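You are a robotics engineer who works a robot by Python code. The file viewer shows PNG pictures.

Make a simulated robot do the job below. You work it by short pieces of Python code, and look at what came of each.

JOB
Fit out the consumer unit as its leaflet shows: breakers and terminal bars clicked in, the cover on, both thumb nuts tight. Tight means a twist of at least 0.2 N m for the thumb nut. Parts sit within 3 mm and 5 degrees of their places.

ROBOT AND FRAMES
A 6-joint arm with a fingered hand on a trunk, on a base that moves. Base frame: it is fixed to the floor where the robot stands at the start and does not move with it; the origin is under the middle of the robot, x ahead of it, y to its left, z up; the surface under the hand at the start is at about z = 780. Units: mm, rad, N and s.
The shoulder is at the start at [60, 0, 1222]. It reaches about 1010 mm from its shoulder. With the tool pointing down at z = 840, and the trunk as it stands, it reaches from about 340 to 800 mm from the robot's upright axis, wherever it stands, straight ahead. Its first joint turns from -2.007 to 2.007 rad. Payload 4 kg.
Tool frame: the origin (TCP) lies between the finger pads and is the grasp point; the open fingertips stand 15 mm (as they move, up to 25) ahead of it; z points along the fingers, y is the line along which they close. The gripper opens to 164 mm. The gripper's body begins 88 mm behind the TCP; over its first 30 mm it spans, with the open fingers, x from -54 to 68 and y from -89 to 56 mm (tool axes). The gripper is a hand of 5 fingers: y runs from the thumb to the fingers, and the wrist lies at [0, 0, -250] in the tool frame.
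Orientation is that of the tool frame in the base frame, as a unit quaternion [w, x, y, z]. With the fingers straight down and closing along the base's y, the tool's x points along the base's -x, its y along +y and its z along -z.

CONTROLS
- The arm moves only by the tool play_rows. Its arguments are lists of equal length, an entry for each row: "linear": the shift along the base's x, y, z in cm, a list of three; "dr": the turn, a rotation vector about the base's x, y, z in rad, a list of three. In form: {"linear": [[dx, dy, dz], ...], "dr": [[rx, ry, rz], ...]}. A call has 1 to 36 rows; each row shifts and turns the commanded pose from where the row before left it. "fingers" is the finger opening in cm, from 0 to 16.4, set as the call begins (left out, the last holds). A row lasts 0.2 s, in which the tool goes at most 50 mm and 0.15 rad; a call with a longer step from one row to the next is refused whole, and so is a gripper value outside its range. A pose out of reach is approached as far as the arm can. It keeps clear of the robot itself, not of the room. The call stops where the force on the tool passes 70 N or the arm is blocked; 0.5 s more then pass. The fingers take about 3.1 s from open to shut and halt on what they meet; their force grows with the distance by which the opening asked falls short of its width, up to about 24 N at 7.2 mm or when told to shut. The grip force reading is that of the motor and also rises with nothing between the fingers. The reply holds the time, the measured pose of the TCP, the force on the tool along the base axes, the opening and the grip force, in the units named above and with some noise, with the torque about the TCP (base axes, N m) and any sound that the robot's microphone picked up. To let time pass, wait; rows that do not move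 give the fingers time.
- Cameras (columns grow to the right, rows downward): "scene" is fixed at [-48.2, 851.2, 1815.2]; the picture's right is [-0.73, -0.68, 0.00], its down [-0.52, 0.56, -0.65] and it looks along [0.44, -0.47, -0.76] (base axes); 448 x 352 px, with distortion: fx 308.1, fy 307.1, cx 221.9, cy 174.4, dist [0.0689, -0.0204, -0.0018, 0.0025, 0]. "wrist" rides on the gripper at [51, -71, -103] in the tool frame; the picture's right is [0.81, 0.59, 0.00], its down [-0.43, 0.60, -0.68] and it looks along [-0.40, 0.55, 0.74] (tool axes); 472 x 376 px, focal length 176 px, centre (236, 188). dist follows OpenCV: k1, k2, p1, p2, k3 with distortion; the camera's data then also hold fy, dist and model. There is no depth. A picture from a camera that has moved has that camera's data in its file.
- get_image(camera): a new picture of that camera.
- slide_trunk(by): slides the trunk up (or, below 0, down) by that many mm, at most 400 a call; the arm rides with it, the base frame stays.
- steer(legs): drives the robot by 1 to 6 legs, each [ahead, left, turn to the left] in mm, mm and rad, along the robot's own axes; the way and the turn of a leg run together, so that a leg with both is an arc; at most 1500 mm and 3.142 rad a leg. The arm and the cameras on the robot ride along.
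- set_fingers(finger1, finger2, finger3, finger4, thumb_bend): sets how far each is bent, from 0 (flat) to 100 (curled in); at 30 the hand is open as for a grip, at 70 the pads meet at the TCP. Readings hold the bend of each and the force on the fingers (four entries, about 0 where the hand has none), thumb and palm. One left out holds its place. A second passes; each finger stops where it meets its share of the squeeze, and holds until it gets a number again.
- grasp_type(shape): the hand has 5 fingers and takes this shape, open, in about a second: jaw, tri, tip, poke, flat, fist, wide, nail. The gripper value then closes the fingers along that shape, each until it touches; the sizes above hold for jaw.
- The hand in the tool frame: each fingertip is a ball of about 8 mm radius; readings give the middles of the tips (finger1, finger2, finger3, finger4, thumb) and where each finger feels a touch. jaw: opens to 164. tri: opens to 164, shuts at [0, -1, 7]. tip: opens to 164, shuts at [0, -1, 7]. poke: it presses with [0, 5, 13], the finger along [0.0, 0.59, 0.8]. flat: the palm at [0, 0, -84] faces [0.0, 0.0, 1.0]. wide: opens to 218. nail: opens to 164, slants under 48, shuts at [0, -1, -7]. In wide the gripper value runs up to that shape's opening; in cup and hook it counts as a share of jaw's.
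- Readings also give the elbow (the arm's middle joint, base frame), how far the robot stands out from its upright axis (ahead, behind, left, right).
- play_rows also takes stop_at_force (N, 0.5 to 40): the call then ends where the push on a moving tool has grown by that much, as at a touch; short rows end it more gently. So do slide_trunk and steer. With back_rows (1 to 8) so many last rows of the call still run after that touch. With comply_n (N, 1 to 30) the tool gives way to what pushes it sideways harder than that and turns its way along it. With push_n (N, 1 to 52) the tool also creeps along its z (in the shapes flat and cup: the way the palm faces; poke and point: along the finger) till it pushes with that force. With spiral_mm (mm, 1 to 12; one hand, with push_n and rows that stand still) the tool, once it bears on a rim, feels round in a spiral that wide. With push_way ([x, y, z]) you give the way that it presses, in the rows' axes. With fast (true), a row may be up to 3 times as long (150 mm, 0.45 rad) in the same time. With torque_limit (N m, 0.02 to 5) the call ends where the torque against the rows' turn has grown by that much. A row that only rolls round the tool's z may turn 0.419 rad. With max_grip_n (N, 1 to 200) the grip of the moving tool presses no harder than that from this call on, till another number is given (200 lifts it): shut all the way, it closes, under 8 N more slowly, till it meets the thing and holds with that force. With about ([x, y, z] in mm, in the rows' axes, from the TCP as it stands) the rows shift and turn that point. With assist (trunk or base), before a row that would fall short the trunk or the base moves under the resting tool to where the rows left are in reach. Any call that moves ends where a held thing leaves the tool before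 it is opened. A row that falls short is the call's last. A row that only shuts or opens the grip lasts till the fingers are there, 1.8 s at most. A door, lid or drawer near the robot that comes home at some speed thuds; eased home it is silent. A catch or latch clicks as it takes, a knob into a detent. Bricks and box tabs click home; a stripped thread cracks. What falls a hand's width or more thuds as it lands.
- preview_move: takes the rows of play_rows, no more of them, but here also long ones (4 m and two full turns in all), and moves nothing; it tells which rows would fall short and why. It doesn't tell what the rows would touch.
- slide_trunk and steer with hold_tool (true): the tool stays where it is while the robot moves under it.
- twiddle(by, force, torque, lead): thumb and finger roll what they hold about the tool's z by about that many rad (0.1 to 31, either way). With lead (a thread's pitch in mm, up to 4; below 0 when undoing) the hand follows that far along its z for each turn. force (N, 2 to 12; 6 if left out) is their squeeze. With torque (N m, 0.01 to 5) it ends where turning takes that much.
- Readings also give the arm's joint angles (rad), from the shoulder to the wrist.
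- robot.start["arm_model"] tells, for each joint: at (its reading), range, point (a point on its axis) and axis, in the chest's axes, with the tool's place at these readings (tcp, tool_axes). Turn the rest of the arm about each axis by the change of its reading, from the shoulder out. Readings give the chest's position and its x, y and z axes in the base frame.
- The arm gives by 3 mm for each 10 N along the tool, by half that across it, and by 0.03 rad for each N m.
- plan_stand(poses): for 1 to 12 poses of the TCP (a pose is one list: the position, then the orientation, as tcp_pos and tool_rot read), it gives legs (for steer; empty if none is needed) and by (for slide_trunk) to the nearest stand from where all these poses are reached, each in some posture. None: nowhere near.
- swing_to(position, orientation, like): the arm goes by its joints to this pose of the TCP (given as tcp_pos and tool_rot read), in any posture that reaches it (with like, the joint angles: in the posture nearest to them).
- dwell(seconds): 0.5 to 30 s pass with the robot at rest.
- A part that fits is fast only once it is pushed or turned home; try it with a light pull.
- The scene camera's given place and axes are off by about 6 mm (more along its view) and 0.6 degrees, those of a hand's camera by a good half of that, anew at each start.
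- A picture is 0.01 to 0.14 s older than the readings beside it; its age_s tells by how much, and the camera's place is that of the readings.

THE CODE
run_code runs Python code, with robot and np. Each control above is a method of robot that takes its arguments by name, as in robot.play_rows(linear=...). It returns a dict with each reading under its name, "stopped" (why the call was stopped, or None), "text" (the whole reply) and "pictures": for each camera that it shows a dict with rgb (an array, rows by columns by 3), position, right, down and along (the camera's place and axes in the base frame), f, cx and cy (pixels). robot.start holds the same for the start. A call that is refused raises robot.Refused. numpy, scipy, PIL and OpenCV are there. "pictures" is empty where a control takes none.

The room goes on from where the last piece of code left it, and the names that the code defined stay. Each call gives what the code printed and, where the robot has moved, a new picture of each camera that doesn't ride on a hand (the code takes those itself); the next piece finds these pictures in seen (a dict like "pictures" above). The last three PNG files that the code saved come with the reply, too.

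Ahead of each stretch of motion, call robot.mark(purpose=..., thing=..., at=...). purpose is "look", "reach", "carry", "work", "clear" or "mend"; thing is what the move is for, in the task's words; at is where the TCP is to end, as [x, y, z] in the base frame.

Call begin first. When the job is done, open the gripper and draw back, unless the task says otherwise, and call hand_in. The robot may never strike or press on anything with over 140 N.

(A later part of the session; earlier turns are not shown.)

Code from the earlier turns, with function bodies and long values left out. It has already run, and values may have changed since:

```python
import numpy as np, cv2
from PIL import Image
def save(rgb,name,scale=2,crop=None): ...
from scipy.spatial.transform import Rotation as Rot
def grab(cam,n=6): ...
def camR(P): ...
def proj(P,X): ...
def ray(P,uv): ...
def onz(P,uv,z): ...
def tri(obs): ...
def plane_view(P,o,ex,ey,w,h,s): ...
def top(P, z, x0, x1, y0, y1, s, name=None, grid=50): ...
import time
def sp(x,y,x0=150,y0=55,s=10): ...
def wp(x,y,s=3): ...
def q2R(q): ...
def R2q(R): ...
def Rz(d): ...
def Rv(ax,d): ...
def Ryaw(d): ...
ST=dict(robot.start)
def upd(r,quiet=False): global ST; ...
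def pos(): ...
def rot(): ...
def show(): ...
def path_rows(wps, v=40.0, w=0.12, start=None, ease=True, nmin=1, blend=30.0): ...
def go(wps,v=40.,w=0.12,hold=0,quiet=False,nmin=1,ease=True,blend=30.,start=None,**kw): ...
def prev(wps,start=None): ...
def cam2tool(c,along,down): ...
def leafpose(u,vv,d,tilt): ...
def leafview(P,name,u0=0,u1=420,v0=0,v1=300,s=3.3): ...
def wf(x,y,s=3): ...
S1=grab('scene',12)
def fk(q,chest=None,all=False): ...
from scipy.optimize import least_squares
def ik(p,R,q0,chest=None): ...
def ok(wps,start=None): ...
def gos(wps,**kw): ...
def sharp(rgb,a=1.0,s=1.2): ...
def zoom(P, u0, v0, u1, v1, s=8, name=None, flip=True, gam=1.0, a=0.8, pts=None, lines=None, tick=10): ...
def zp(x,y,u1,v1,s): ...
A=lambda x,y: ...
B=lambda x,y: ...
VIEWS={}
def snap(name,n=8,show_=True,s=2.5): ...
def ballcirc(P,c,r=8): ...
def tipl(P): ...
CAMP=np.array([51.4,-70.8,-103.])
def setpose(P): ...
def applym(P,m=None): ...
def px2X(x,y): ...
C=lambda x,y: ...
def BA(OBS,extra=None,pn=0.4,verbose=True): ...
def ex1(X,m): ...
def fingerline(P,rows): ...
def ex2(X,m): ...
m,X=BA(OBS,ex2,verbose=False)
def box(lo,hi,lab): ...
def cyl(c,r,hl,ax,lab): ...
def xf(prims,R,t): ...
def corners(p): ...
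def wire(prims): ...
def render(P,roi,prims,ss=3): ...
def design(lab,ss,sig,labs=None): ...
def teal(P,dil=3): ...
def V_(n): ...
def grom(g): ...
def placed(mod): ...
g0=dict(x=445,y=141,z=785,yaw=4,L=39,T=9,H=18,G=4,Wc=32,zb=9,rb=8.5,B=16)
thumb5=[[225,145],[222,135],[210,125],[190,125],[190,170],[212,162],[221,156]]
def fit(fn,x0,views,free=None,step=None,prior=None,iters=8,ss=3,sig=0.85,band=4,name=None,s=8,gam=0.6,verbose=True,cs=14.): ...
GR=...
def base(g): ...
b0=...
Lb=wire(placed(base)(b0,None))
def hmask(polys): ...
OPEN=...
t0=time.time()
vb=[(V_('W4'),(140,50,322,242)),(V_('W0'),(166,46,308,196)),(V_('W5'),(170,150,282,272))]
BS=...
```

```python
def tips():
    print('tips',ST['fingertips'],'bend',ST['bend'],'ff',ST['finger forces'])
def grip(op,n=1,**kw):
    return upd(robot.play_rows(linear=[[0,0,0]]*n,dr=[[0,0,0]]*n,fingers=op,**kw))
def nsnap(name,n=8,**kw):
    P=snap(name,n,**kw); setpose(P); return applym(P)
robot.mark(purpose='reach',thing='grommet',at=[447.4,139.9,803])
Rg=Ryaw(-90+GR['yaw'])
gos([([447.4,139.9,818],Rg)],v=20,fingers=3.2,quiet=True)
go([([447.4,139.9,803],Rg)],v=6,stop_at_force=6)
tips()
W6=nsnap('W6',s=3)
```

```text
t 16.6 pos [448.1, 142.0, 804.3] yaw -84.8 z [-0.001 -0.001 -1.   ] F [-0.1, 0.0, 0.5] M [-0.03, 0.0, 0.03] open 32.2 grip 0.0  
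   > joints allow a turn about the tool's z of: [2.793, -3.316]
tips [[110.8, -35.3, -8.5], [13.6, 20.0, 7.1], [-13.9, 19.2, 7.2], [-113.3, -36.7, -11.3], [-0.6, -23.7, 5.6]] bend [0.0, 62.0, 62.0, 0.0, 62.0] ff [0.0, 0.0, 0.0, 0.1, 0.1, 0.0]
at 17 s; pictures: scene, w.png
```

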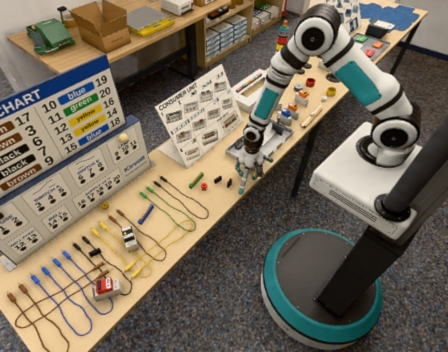

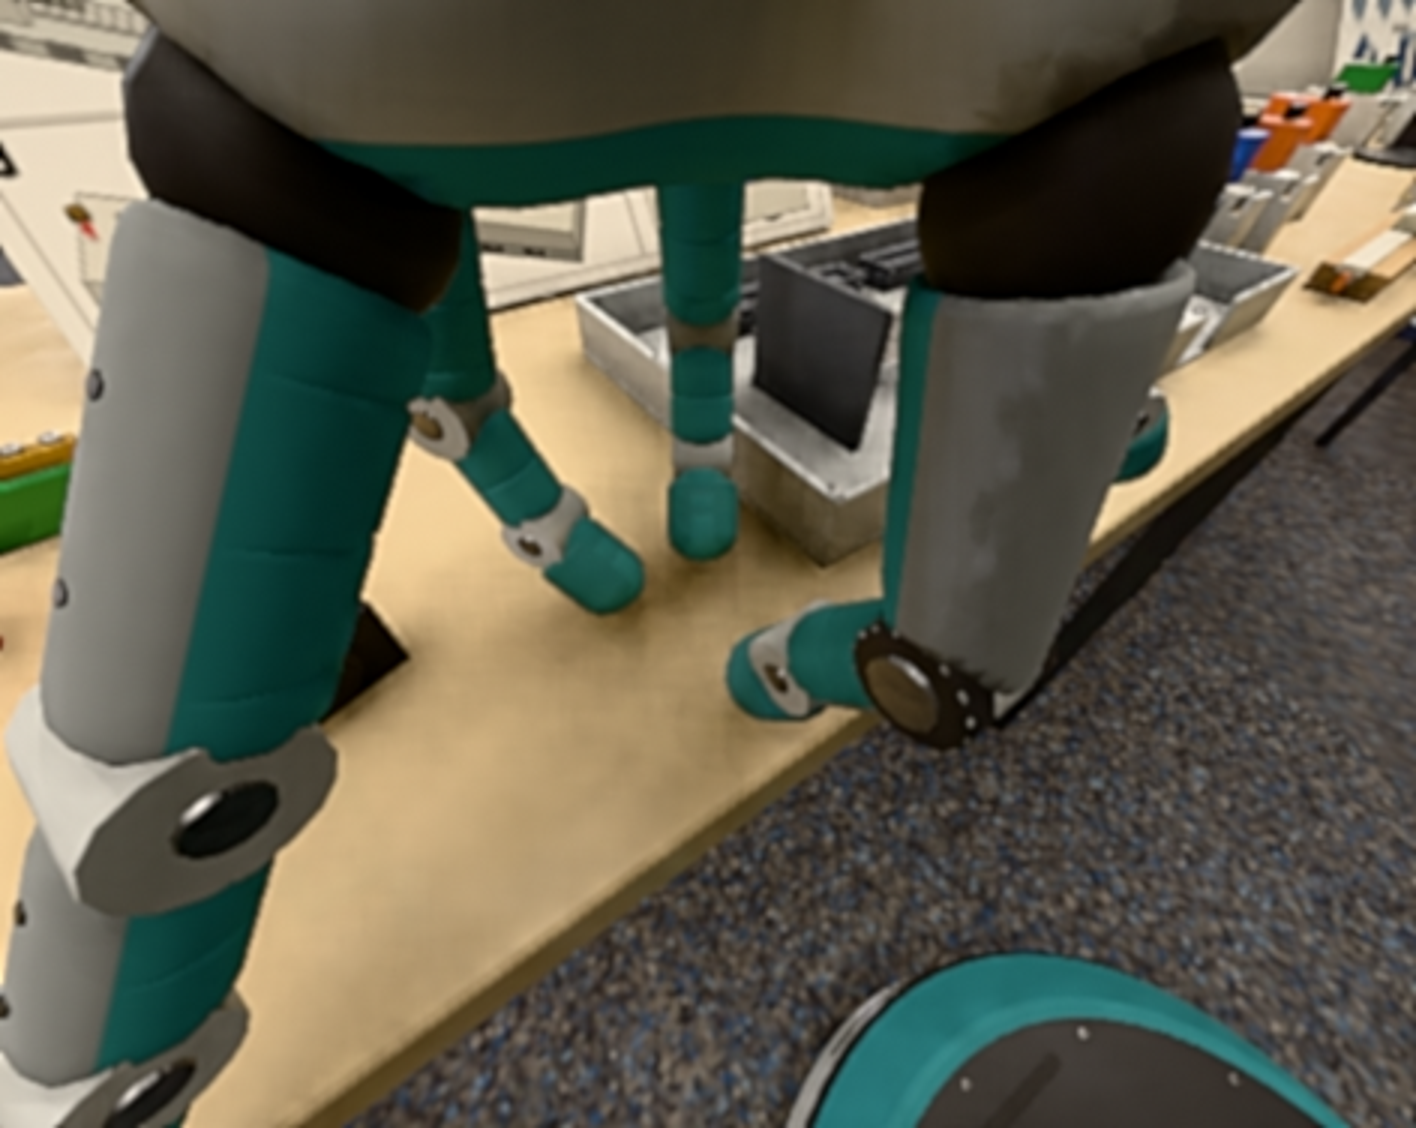

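```python
S2=grab('scene',10)
zoom(S2,185,130,295,210,11,'a.png',flip=False)
zoom(S1,185,130,295,210,11,'b.png',flip=False)
print(VIEWS['W6']['pt'],VIEWS['W6']['Rt'][:,2]); print(ST['text'])
```

```text
[449.69942065 140.728469   804.14017813] [ 5.86335197e-04 -2.14572348e-03 -9.99997526e-01]
time_s: 16.6
tcp_pos: [448.1, 142.0, 804.3]
tool_rot: [0.0, 0.674, 0.738, -0.001]
wrist_force: [-0.1, 0.0, 0.5]
moment: [-0.03, 0.0, 0.03]
opening: 32.2
grip_force: 0.0
shape: tip
bend: [0.0, 62.0, 62.0, 0.0, 62.0]
finger forces: [0.0, 0.0, 0.0, 0.1, 0.1, 0.0]
fingertips: [[110.8, -35.3, -8.5], [13.6, 20.0, 7.1], [-13.9, 19.2, 7.2], [-113.3, -36.7, -11.3], [-0.6, -23.7, 5.6]]
joint angles: [-0.346, 0.801, 0.0, 2.107, 0.002, 0.234, 0.253]
elbow: [323.0, 94.1, 1437.2]
joints allow a turn about the tool's z of: [2.793, -3.316]
trunk travel left (down, up): [-750.0, 240.0]
robot x, y, heading: [-0.9, -1.3, 0.003]
stands out: [510.0, 308.0, 308.0, 308.0]
chest position: [0.5, 1.9, 1222.1]
chest axes: [[1.0, 0.0, -0.0015], [0.0, 1.0, -0.0015], [0.0015, 0.0015, 1.0]]
at 17 s; pictures: a.png, b.png
```

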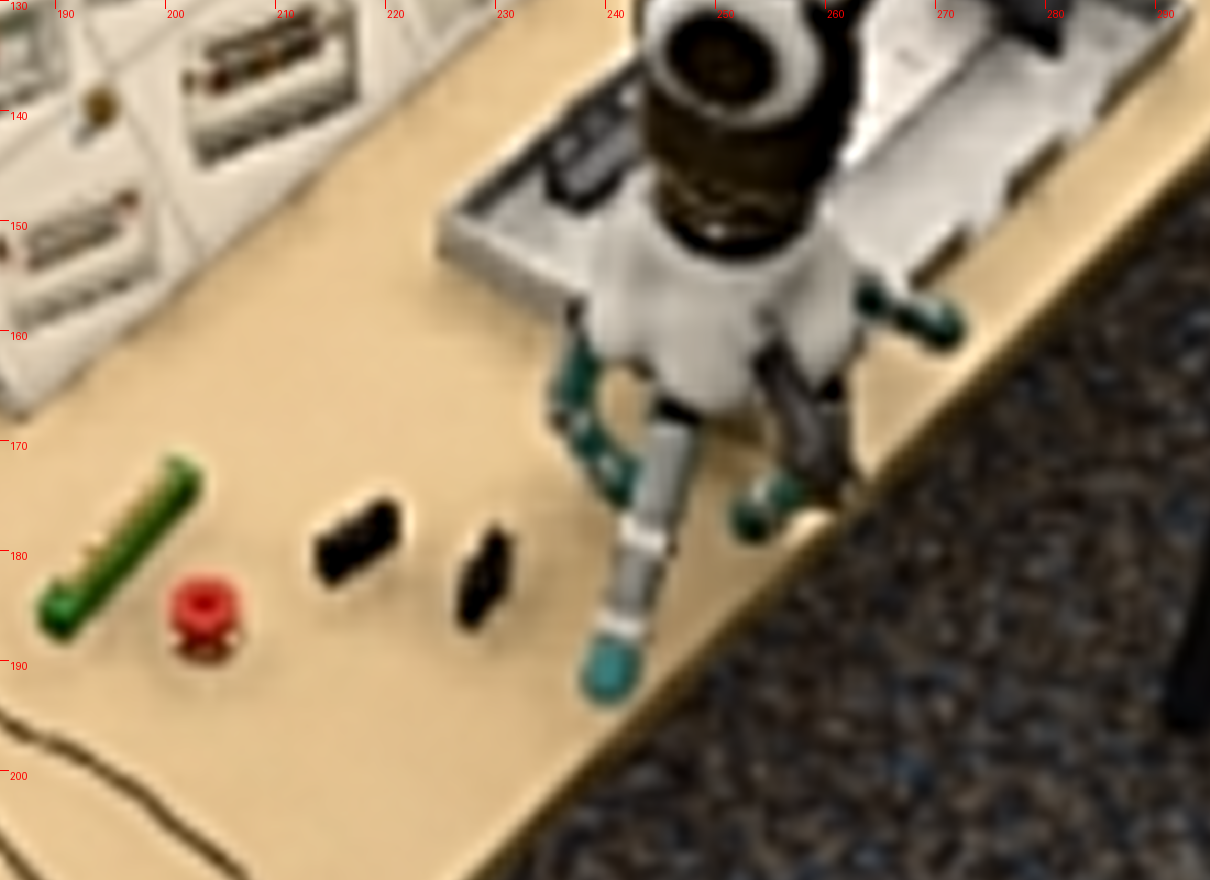

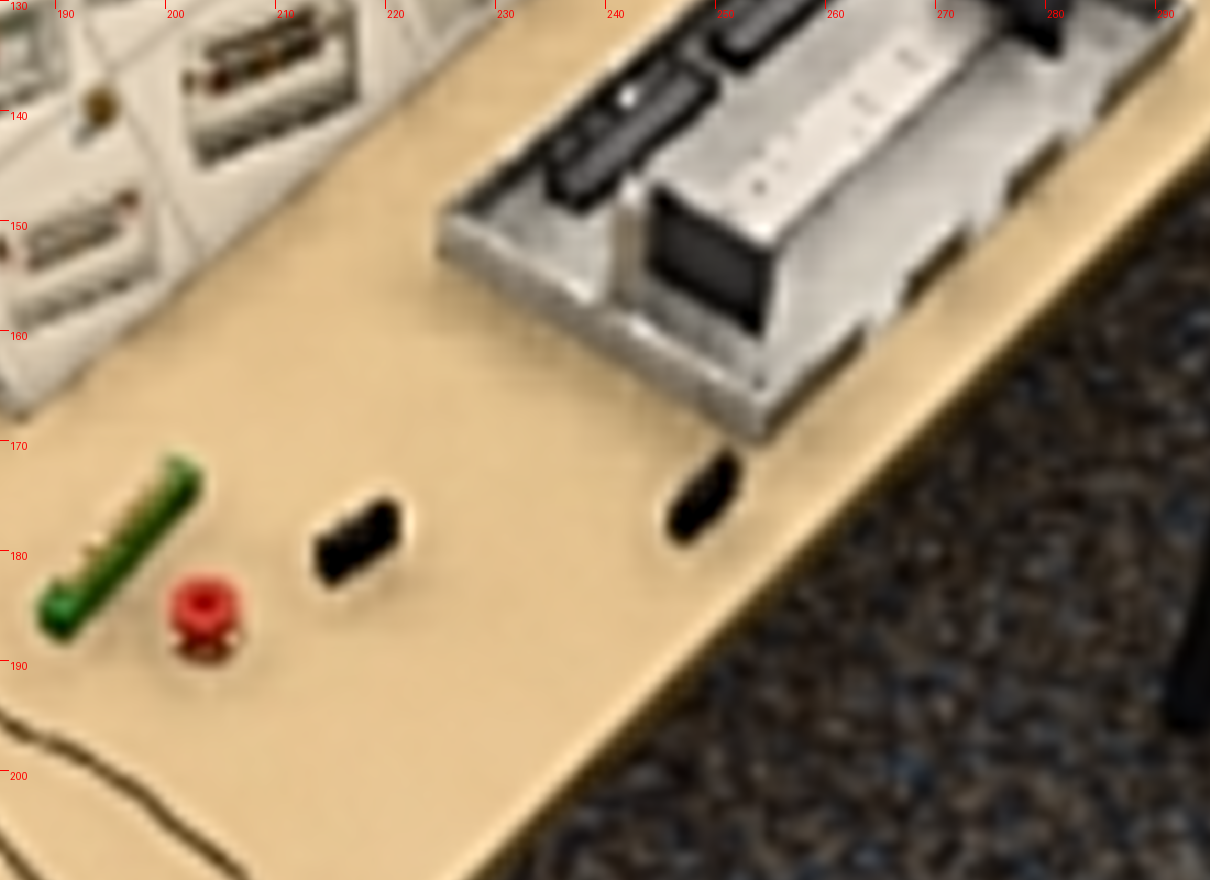

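```python
ZT=783.3
SM=np.zeros(6)
def applys(P,m=None):
    m=SM if m is None else m
    Q=dict(P);Q['position']=np.array(P['position'])+m[:3]
    Rc=camR(P)@Rot.from_rotvec(m[3:6]).as_matrix().T; Q['right'],Q['down'],Q['along']=Rc; return Q
def Ub(p,g=None):
    g=BS if g is None else g
    return Rz(g['yaw'])@np.array(p,float)+np.array([g['x'],g['y'],g['z']])
Z=lambda x,y:(185+x/11,130+y/11)
SP=[(Ub([84.2,158.1,29.8]),Z(440,210)),(Ub([-84.2,158.1,29.8]),Z(762,410)),(Ub([-84.2,158.1,0]),Z(760,446)),(np.array([446.45,139.8,795]),Z(704,498)),(Ub([-84.2,-158.1,29.8]),(150+862/6-.5,20+668/6-.5)),(Ub([84.2,-158.1,29.8]),(150+690/6-.5,20+576/6-.5)),(X['nutp'],(150+655/10-.5,55+790/10-.5)),(X['nutL'],sp(735,718)),(X['nutR'],sp(868,610))]
def scal(SP):
    s=least_squares(lambda m:np.concatenate([np.concatenate([(proj(applys(S1,m),a)-b)/0.5 for a,b in SP]),m[:3]/6,m[3:]/0.01]),np.zeros(6),loss='soft_l1',x_scale=[1,1,1,.002,.002,.002])
    print(s.x[:3].round(1),np.degrees(s.x[3:]).round(2),[(proj(applys(S1,s.x),a)-b).round(1).tolist() for a,b in SP]); return s.x
SM=scal(SP)
a=onz(applys(S2),Z(485,578),ZT+11);b=onz(applys(S2),Z(358,540),ZT+11);print(a,b)
GR['z']=ZT
G1=fit(placed(grom),dict(GR,x=a[0],y=a[1],yaw=-15),[(applys(S2),)],free=['x','y','yaw'],step={'x':0.7,'y':0.7,'yaw':2},sig=0.7,band=3)
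G2=fit(placed(grom),dict(GR,x=b[0],y=b[1],yaw=15),[(applys(S2),),(V_('W5'),)],free=['x','y','yaw'],step={'x':0.7,'y':0.7,'yaw':2},band=3,name='b.png')
zoom(V_('W6'),300,100,400,200,9,'a.png',lines=wire(placed(grom)(G1,None)+placed(grom)(G2,None)))
```

```text
[-1.3  1.2  1.5] [-0.4   0.54  0.29] [[-0.1, -0.0], [0.4, -0.4], [-0.0, 0.7], [-0.2, 0.1], [0.1, -1.1], [0.1, -0.1], [0.1, -0.6], [-0.7, 1.1], [0.0, 0.5]]
[481.41621209 227.82813308 794.3       ] [529.96984922 248.11447421 794.3       ]
x=480.51(0.50) y=228.54(0.53) yaw=20.76(1.15) rms 6.4
x=529.52(0.17) y=249.74(0.13) yaw=-3.52(0.71) rms 6.7
at 17 s; pictures: b.png, a.png
```

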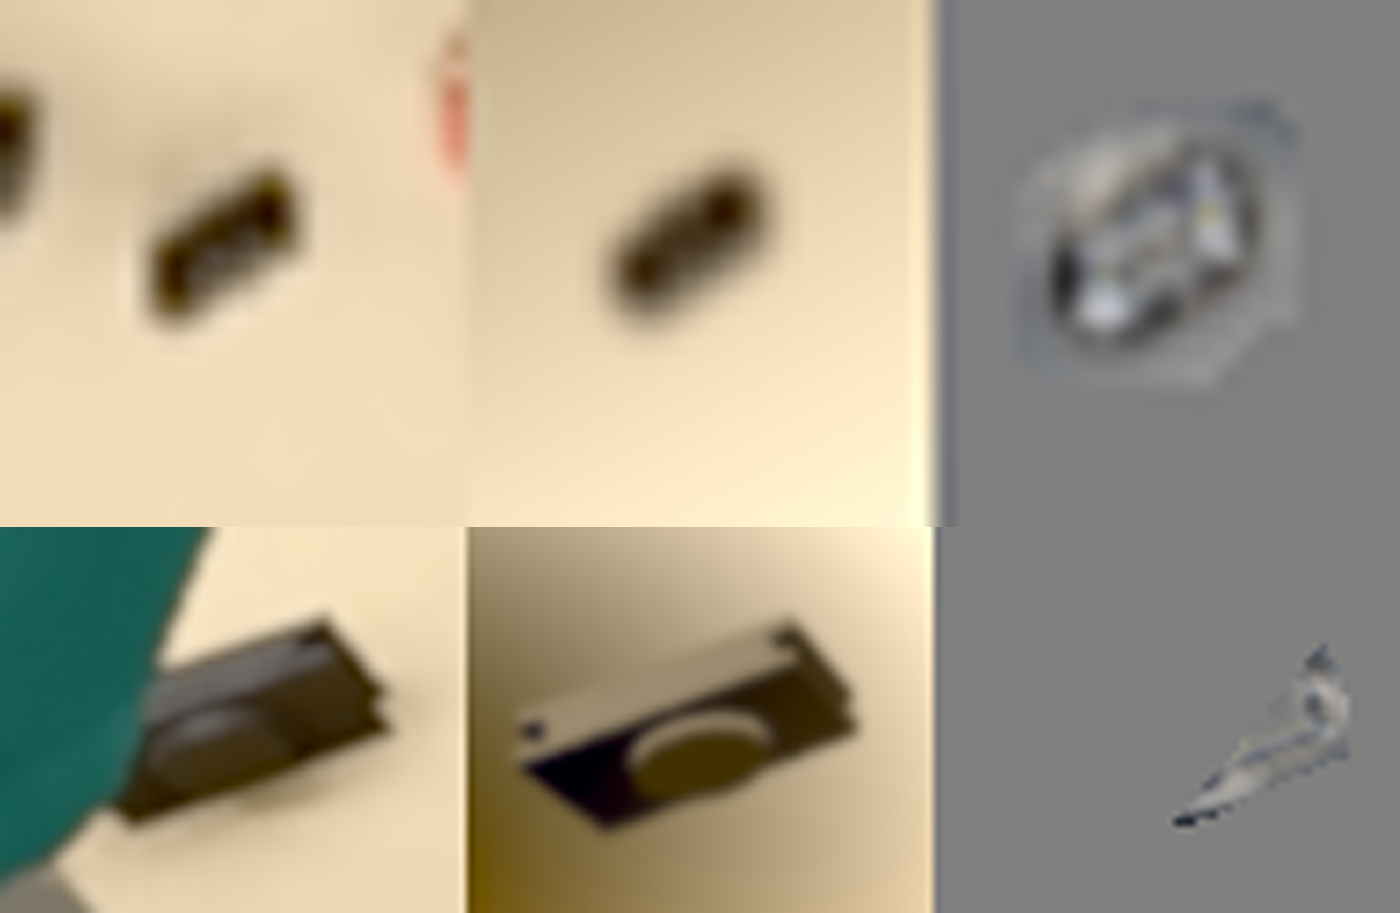

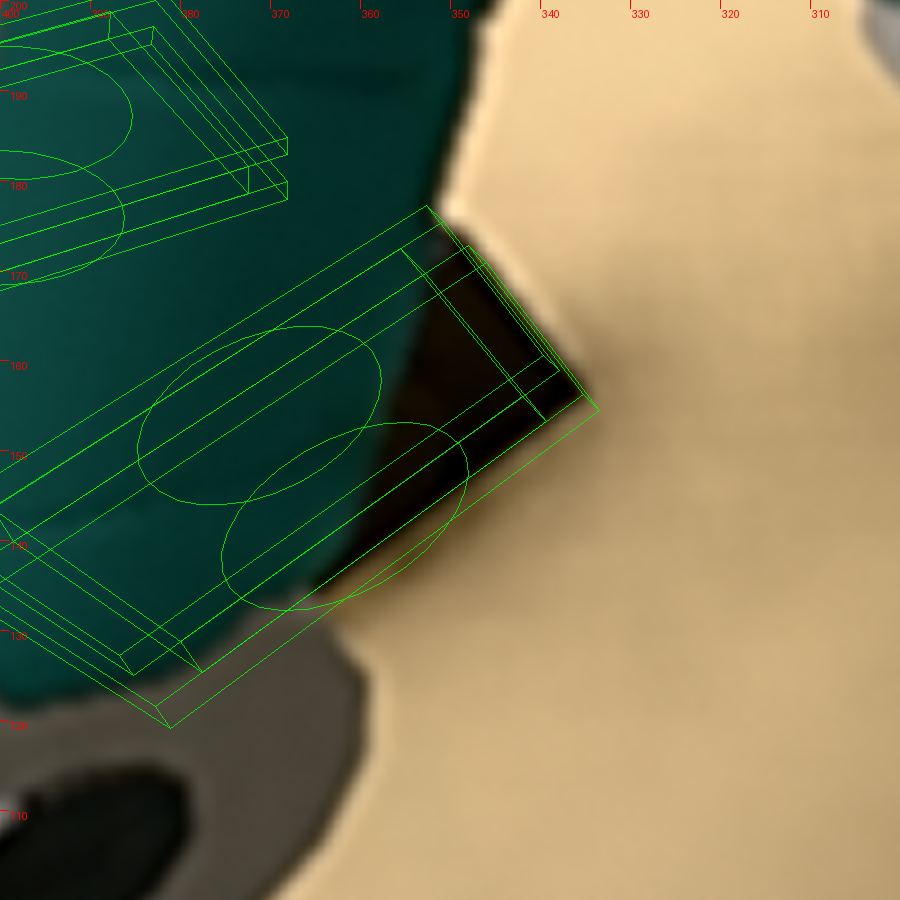

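```python
CUR=None
def sync():
    global CUR
    P=robot.get_image(camera='wrist')['pictures']['wrist']; setpose(P); CUR=(P['pt'],P['Rt']); return CUR
def pos(): return sync()[0]
def rot(): return sync()[1]
def show():
    r=ST; p,R=sync()
    print('t',r['time_s'],'pos',p.round(1),'rd',r['tcp_pos'],'yaw %.1f'%np.degrees(np.arctan2(-R[0,1],R[1,1])),'z',np.round(R[:,2],3),'F',r['wrist_force'],'M',r['moment'],'open',r['opening'],'grip',r['grip_force'],'STOP' if r['stopped'] else '',r['stopped'] or '')
    for l in r['text'].split('\n'):
        if not any(l.startswith(k) for k in ['time_s','tcp_pos','tool_rot','wrist_force','moment','opening','grip_force','shape','bend','finger forces','fingertips','joint angles','elbow','trunk travel','robot x','stands out','chest','joints allow']): print('   >',l)
print(sync()[0])
robot.mark(purpose='mend',thing='grommet',at=[482.4,229.4,803])
Rg=Ryaw(-90+G1['yaw'])
gos([([452,148,845],None),([482.4,229.4,838],Rg)],v=25,hold=2,blend=20)
tips()
W7=nsnap('W7',s=3)
```

```text
[449.69942065 140.728469   804.14017813]
t 18.7 pos [479.4 227.2 838. ] rd [480.8, 229.8, 837.8] yaw -69.7 z [-0.004  0.001 -1.   ] F [-0.8, -0.5, -0.2] M [0.01, 0.02, 0.02] open 32.2 grip 0.1  
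   > mean force: [-0.36, -0.18, -0.11]
tips [[110.8, -35.3, -8.5], [13.6, 20.0, 7.1], [-13.9, 19.2, 7.2], [-113.3, -36.7, -11.3], [-0.6, -23.7, 5.6]] bend [0.0, 62.0, 62.0, 0.0, 62.0] ff [0.0, 0.1, 0.1, 0.1, 0.0, 0.0]
at 19 s; pictures: scene, w.png
```

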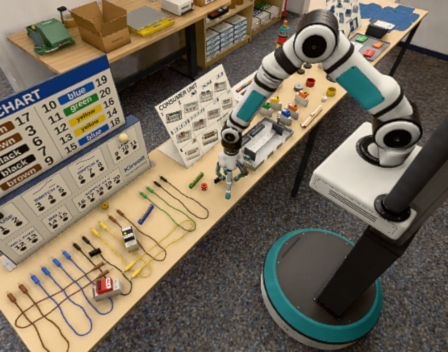

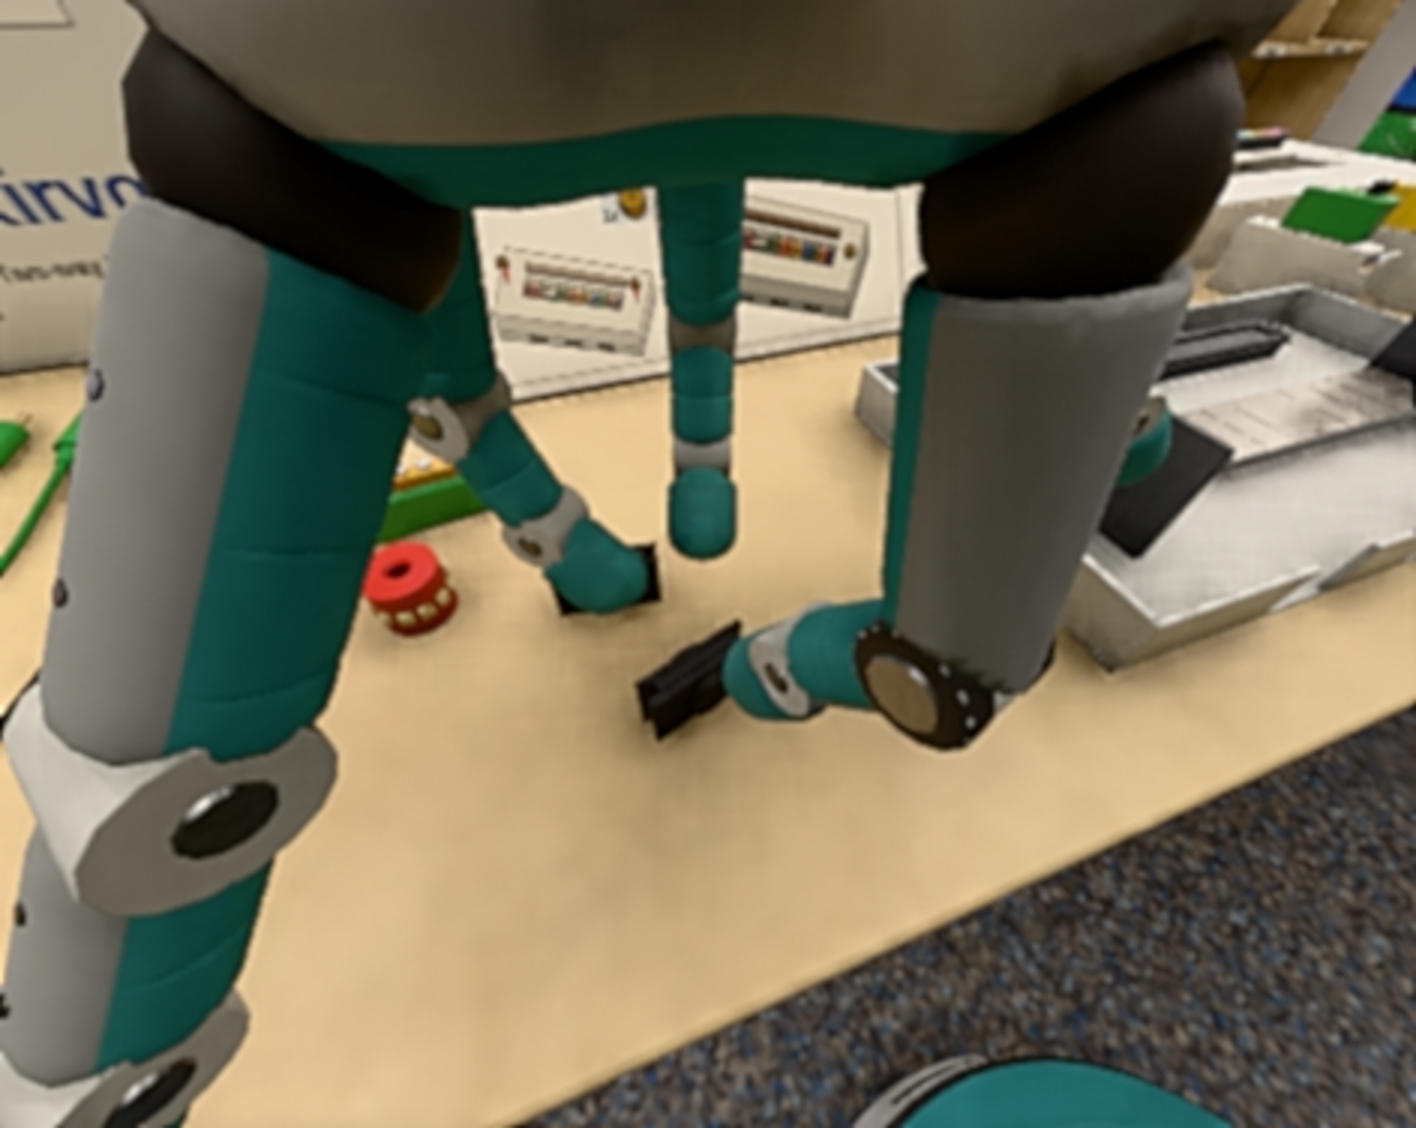

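```python
for i in range(3):
    upd(robot.dwell(seconds=0.5)); P=grab('wrist',4)
    a=cv2.cvtColor(P['rgb'].astype(np.float32),cv2.COLOR_RGB2GRAY)[130:230,20:90];b=cv2.cvtColor(W7['rgb'].astype(np.float32),cv2.COLOR_RGB2GRAY)[130:230,20:90]
    print(ST['chest position'],ST['joint angles'],cv2.phaseCorrelate(a.astype(float),b.astype(float),cv2.createHanningWindow((70,100),cv2.CV_64F)))
thumb7=[[229,143],[222,133],[205,132],[190,135],[190,178],[212,170],[226,160],[231,152]]
G1=fit(placed(grom),G1,[(W7,None,[thumb7])],free=['x','y','yaw'],name='a.png')
```

```text
t 19.2 pos [479.5 227.1 838. ] rd [480.9, 229.8, 837.8] yaw -69.7 z [-0.003  0.001 -1.   ] F [0.3, -0.3, -0.4] M [-0.01, -0.01, 0.01] open 32.2 grip 0.0  
   > mean force: [0.21, -0.31, -0.21]
[0.5, 2.3, 1222.1] [-0.494, 0.789, 0.0, 1.937, 0.009, 0.415, 0.133] ((0.14659609925496397, 0.04497603673584649), 0.94805724193506)
t 19.7 pos [479.5 227.1 838. ] rd [480.9, 229.8, 837.8] yaw -69.7 z [-0.003  0.001 -1.   ] F [-1.3, -0.5, -0.8] M [-0.01, 0.0, 0.0] open 32.2 grip 0.1  
   > mean force: [-0.15, -0.05, -0.2]
[0.5, 2.4, 1222.1] [-0.494, 0.789, 0.0, 1.937, 0.009, 0.415, 0.133] ((0.24616767830532638, -0.01706386947797256), 0.9531232484302793)
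t 20.2 pos [479.5 227.1 838. ] rd [480.9, 229.8, 837.8] yaw -69.7 z [-0.003  0.001 -1.   ] F [0.1, 0.7, 0.1] M [-0.02, 0.0, 0.0] open 32.2 grip 0.0  
   > mean force: [-0.14, -0.49, 0.08]
[0.5, 2.3, 1222.1] [-0.494, 0.789, 0.0, 1.937, 0.009, 0.415, 0.133] ((0.10953608508346235, 0.03735603610613225), 0.9680005296683957)
x=480.24(0.06) y=228.55(0.07) yaw=21.15(0.22) rms 4.4
at 20 s; pictures: scene, a.png
```

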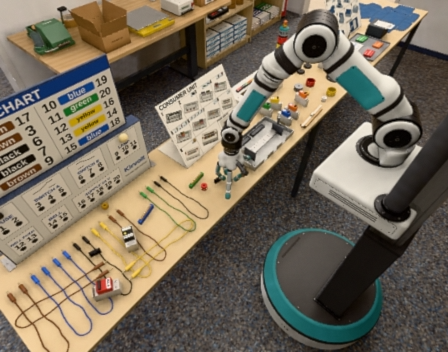

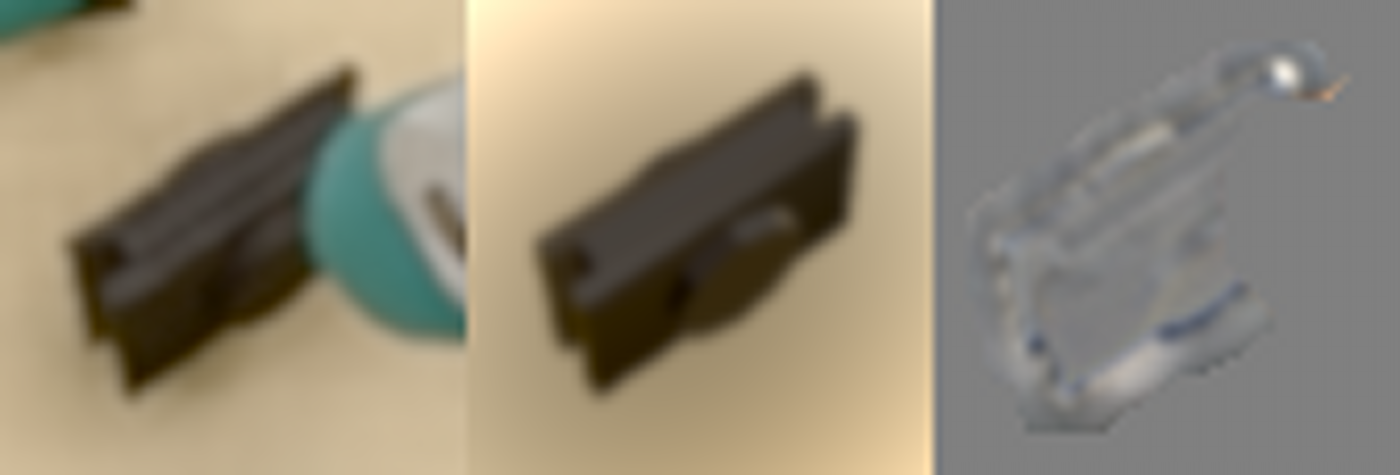

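```python
Rg=Ryaw(-90+G1['yaw'])
go([([481.4,229.0,802.5],Rg)],v=8,stop_at_force=6)
W8=nsnap('W8',show_=False)
zoom(W8,170,110,310,240,8,'a.png',lines=wire(placed(grom)(G1,None)))
```

```text
t 22.2 pos [482.2 230.8 802.9] rd [483.9, 231.6, 803.9] yaw -68.9 z [ 0.006 -0.002 -1.   ] F [1.6, 0.0, 0.1] M [0.01, 0.01, 0.04] open 32.2 grip 0.0
at 22 s; pictures: scene, a.png
```

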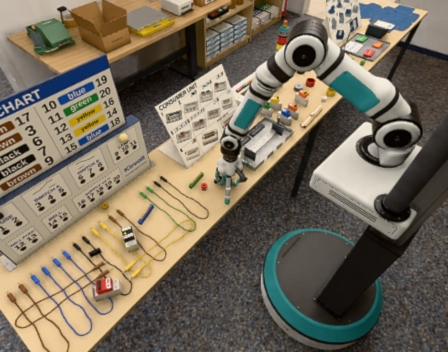

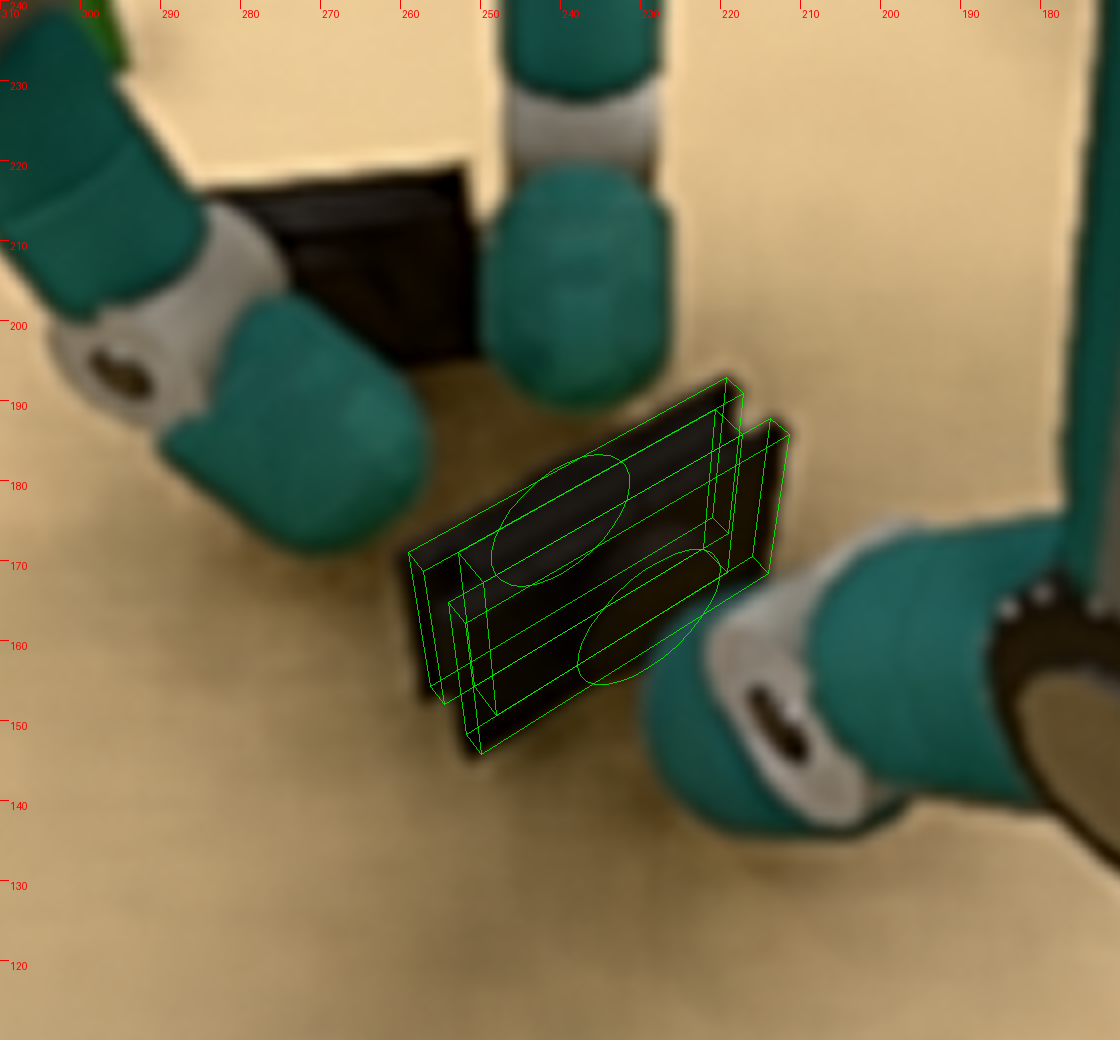

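```python
grip(0,max_grip_n=14)
tips(); print(ST['text'])
W9=nsnap('W9',show_=False)
zoom(W9,170,110,310,240,8,'a.png',lines=wire(placed(grom)(G1,None)),gam=0.6)
```

```text
t 23.9 pos [482.1 230.7 803.1] rd [483.8, 231.6, 804.1] yaw -68.9 z [ 0.007 -0.002 -1.   ] F [0.0, 0.5, -0.8] M [0.01, 0.01, 0.03] open 15.9 grip 13.9  
   > mean force: [-0.11, 0.11, 0.42]
   > touch: [-, [6.9, 5.2, 6.1], [-6.6, 6.6, 5.7], -, [-0.2, -9.7, 6.3]]
tips [[98.6, -32.1, 0.0], [8.2, 11.6, 5.5], [-7.8, 10.7, 6.1], [-101.9, -33.2, -2.0], [-0.2, -15.9, 6.4]] bend [17.0, 68.0, 68.0, 16.0, 65.0] ff [0.0, 6.6, 6.5, 0.0, 12.1, 0.0]
time_s: 23.9
tcp_pos: [483.8, 231.6, 804.1]
tool_rot: [0.004, 0.565, 0.825, 0.002]
wrist_force: [0.0, 0.5, -0.8]
mean force: [-0.11, 0.11, 0.42]
moment: [0.01, 0.01, 0.03]
opening: 15.9
grip_force: 13.9
shape: tip
bend: [17.0, 68.0, 68.0, 16.0, 65.0]
finger forces: [0.0, 6.6, 6.5, 0.0, 12.1, 0.0]
fingertips: [[98.6, -32.1, 0.0], [8.2, 11.6, 5.5], [-7.8, 10.7, 6.1], [-101.9, -33.2, -2.0], [-0.2, -15.9, 6.4]]
touch: [-, [6.9, 5.2, 6.1], [-6.6, 6.6, 5.7], -, [-0.2, -9.7, 6.3]]
joint angles: [-0.501, 0.878, 0.0, 1.894, -0.009, 0.361, 0.138]
elbow: [318.7, 143.3, 1416.8]
joints allow a turn about the tool's z of: [2.793, -3.142]
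trunk travel left (down, up): [-750.0, 240.0]
robot x, y, heading: [-0.9, -1.3, 0.003]
stands out: [542.0, 308.0, 326.0, 308.0]
chest position: [0.6, 2.4, 1222.1]
chest axes: [[1.0, 0.0, -0.0015], [0.0, 1.0, -0.0019], [0.0015, 0.0019, 1.0]]
at 24 s; pictures: scene, a.png
```

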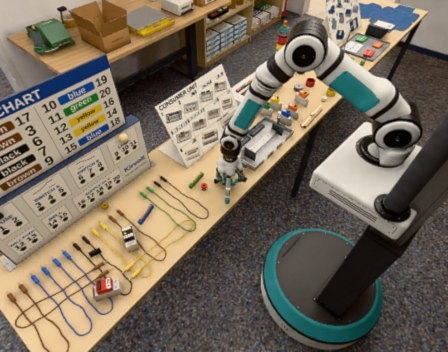

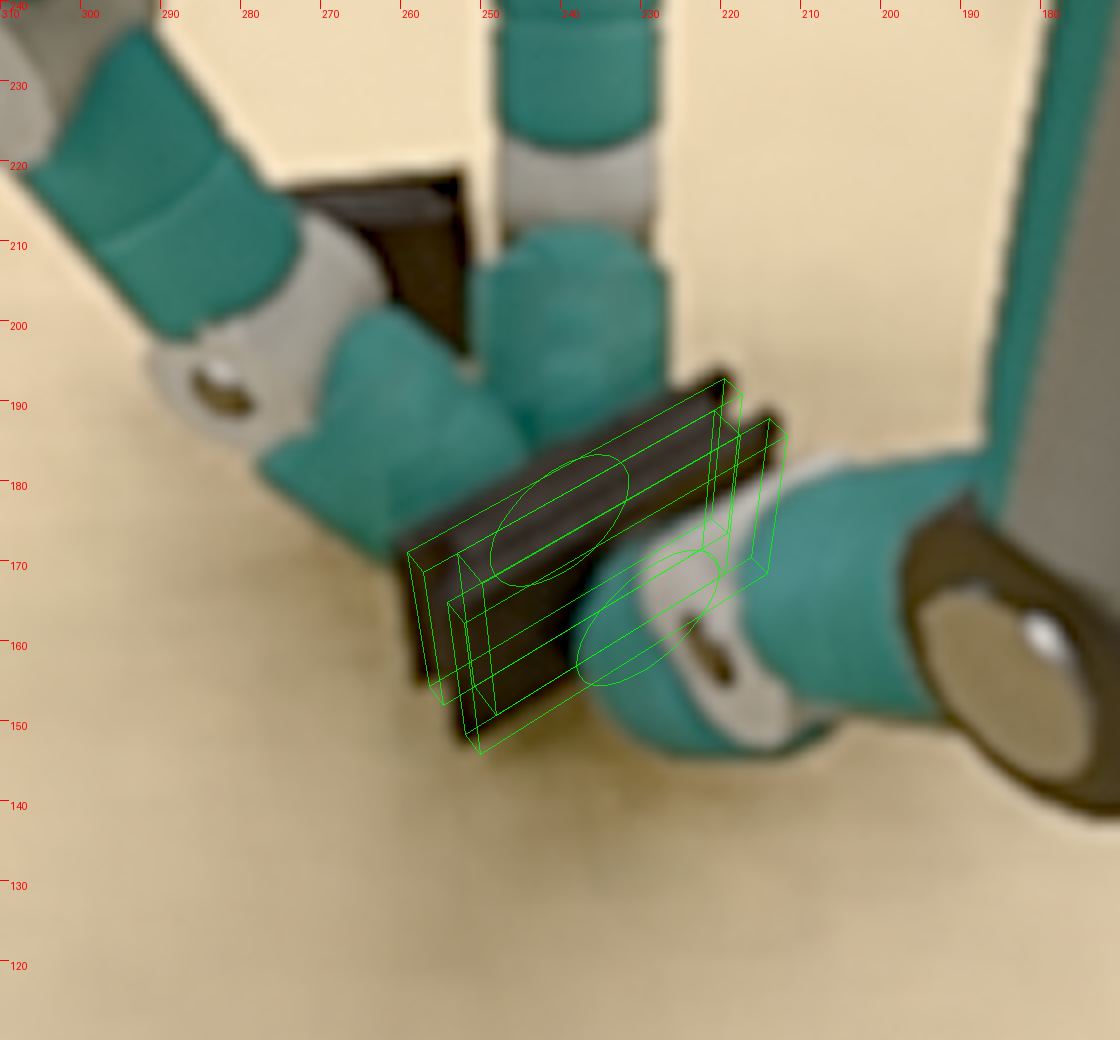

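```python
PT=applym(dict(VIEWS['W9'],pt=np.zeros(3),Rt=np.eye(3)))
def joint(uv,az,off):
    a=np.radians(az);er=np.array([np.cos(a),np.sin(a),0]);n=np.array([-np.sin(a),np.cos(a),0]);n*=np.sign(n@CAMP)
    d=ray(PT,uv);X=PT['position']+d*(off-PT['position']@n)/(d@n);return round(X@er,1),round(X[2],1)
print('W8 f2 DIP',joint((294.7,193.1),54,9),'PIP',joint((328.8,233.8),54,10))
print('W8 th DIP',joint((212.8,149.4),-90,10),'PIP',joint((171.5,143.8),-90,12))
print('W9 f2 DIP',joint(zp(222,392,310,240,8),54,9),'th DIP',joint(zp(710,650,310,240,8),-90,10),'PIP',joint(zp(1005,680,310,240,8),-90,12))
print('open th DIP',joint(wf(1050,962),-90,10),'PIP',joint(wf(1068,790),-90,12))
print('flat f1 DIP',joint(wf(110,1108),-18,9),'PIP',joint(wf(185,830),-18,10))
print('f3 silhouettes', [joint((u,v),54,0) for u,v in [(257,185),(270,171),(290,184)]])
g=dict(GR,**{k:G1[k] for k in('x','y','yaw')})
thumb9=[[238,165],[236,152],[225,143],[190,145],[190,186],[207,184],[228,175]]
Gh=fit(placed(grom),g,[(W9,None,[thumb9])],free=['x','y','yaw'],name='a.png')
def objpose(g): return np.array([g['x'],g['y'],g['z']]),Rz(g['yaw'])@Rot.from_euler('xy',[g.get('rx',0),g.get('ry',0)],degrees=True).as_matrix()
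def placed(mod): return lambda g,P: xf(mod(g),objpose(g)[1],objpose(g)[0])
def inhand(g,P):
    p,R=objpose(g); return P['Rt'].T@(p-P['pt']),P['Rt'].T@R
def toolfor(H,p,R):
    Rt=R@H[1].T; return np.array(p)-Rt@H[0],Rt
def gfrom(g,H,P):
    R=P['Rt']@H[1];p=P['pt']+P['Rt']@H[0];e=Rot.from_matrix(R).as_euler('xyz',degrees=True)
    return dict(g,x=p[0],y=p[1],z=p[2],rx=e[0],ry=e[1],yaw=e[2])
HG=inhand(Gh,W9);print(HG)
```

```text
W8 f2 DIP (np.float64(38.7), np.float64(-12.6)) PIP (np.float64(51.8), np.float64(-43.4))
W8 th DIP (np.float64(36.8), np.float64(-20.1)) PIP (np.float64(56.8), np.float64(-46.2))
W9 f2 DIP (np.float64(28.7), np.float64(-13.6)) th DIP (np.float64(29.9), np.float64(-20.3)) PIP (np.float64(51.0), np.float64(-45.8))
open th DIP (np.float64(85.7), np.float64(-22.6)) PIP (np.float64(72.9), np.float64(-53.4))
flat f1 DIP (np.float64(100.3), np.float64(-33.2)) PIP (np.float64(79.3), np.float64(-56.8))
f3 silhouettes [(np.float64(14.9), np.float64(-2.5)), (np.float64(29.4), np.float64(20.6)), (np.float64(45.8), np.float64(9.4))]
x=481.50(0.11) y=229.43(0.08) yaw=20.51(0.32) rms 4.6
(array([-0.9382895 , -1.11703889, 19.80563896]), array([[-0.01103935,  0.99993154, -0.00388001],
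       [ 0.99992237,  0.01106151,  0.00573486],
       [ 0.00577739, -0.0038164 , -0.99997603]]))
at 24 s; pictures: a.png
```

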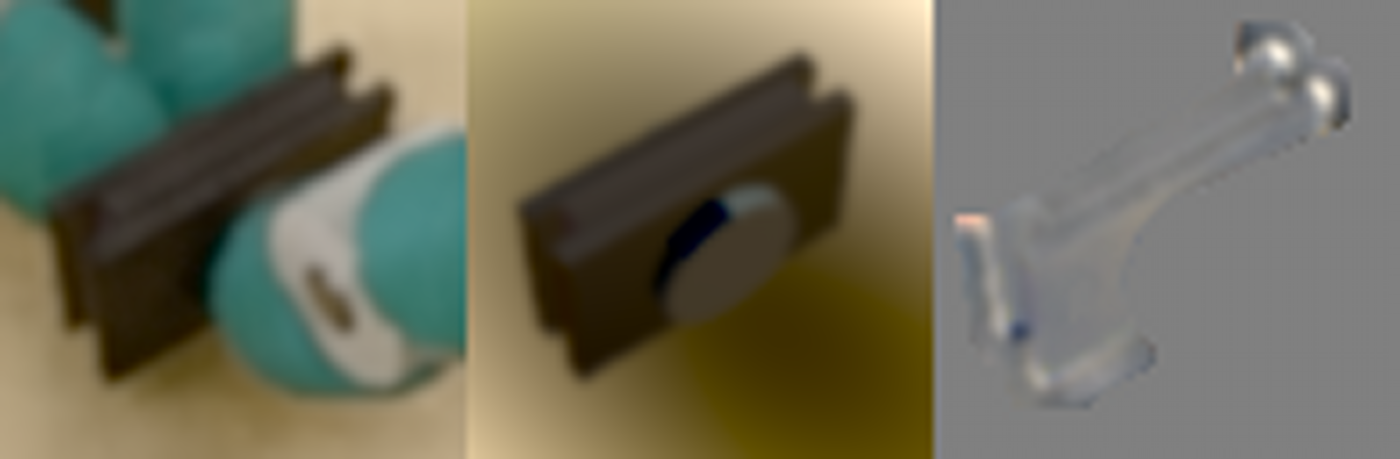

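```python
RB=Rz(BS['yaw'])
def notch(k,dz=0): return Ub([-82.4,k*74.7,0])+np.array([0,0,7.5+dz])
pt,Rt_=toolfor(HG,notch(1,27),RB); print(pt)
robot.mark(purpose='carry',thing='grommet',at=(pt-[0,0,27]).tolist())
p0=pos()
gos([(p0+[0,-3,50],None),(pt+[0,3,22],Rt_),(pt,Rt_)],v=30,blend=25,hold=1)
W10=nsnap('W10',show_=True)
zoom(W10,150,100,330,250,7,'a.png',lines=wire(placed(base)(BS,None)[:9]+placed(grom)(gfrom(GR,HG,W10),None)),gam=0.8)
```

```text
[458.68947137  14.59652963 836.96561413]
t 26.9 pos [460.   13.4 836. ] rd [459.6, 13.5, 836.2] yaw -85.8 z [ 0.003 -0.003 -1.   ] F [0.3, 0.3, 0.5] M [0.03, 0.0, -0.03] open 15.8 grip 14.2  
   > touch: [-, [6.4, 4.8, 5.8], [-7.2, 4.5, 5.7], -, [0.1, -10.4, 6.2]]
at 27 s; pictures: scene, w.png, a.png
```

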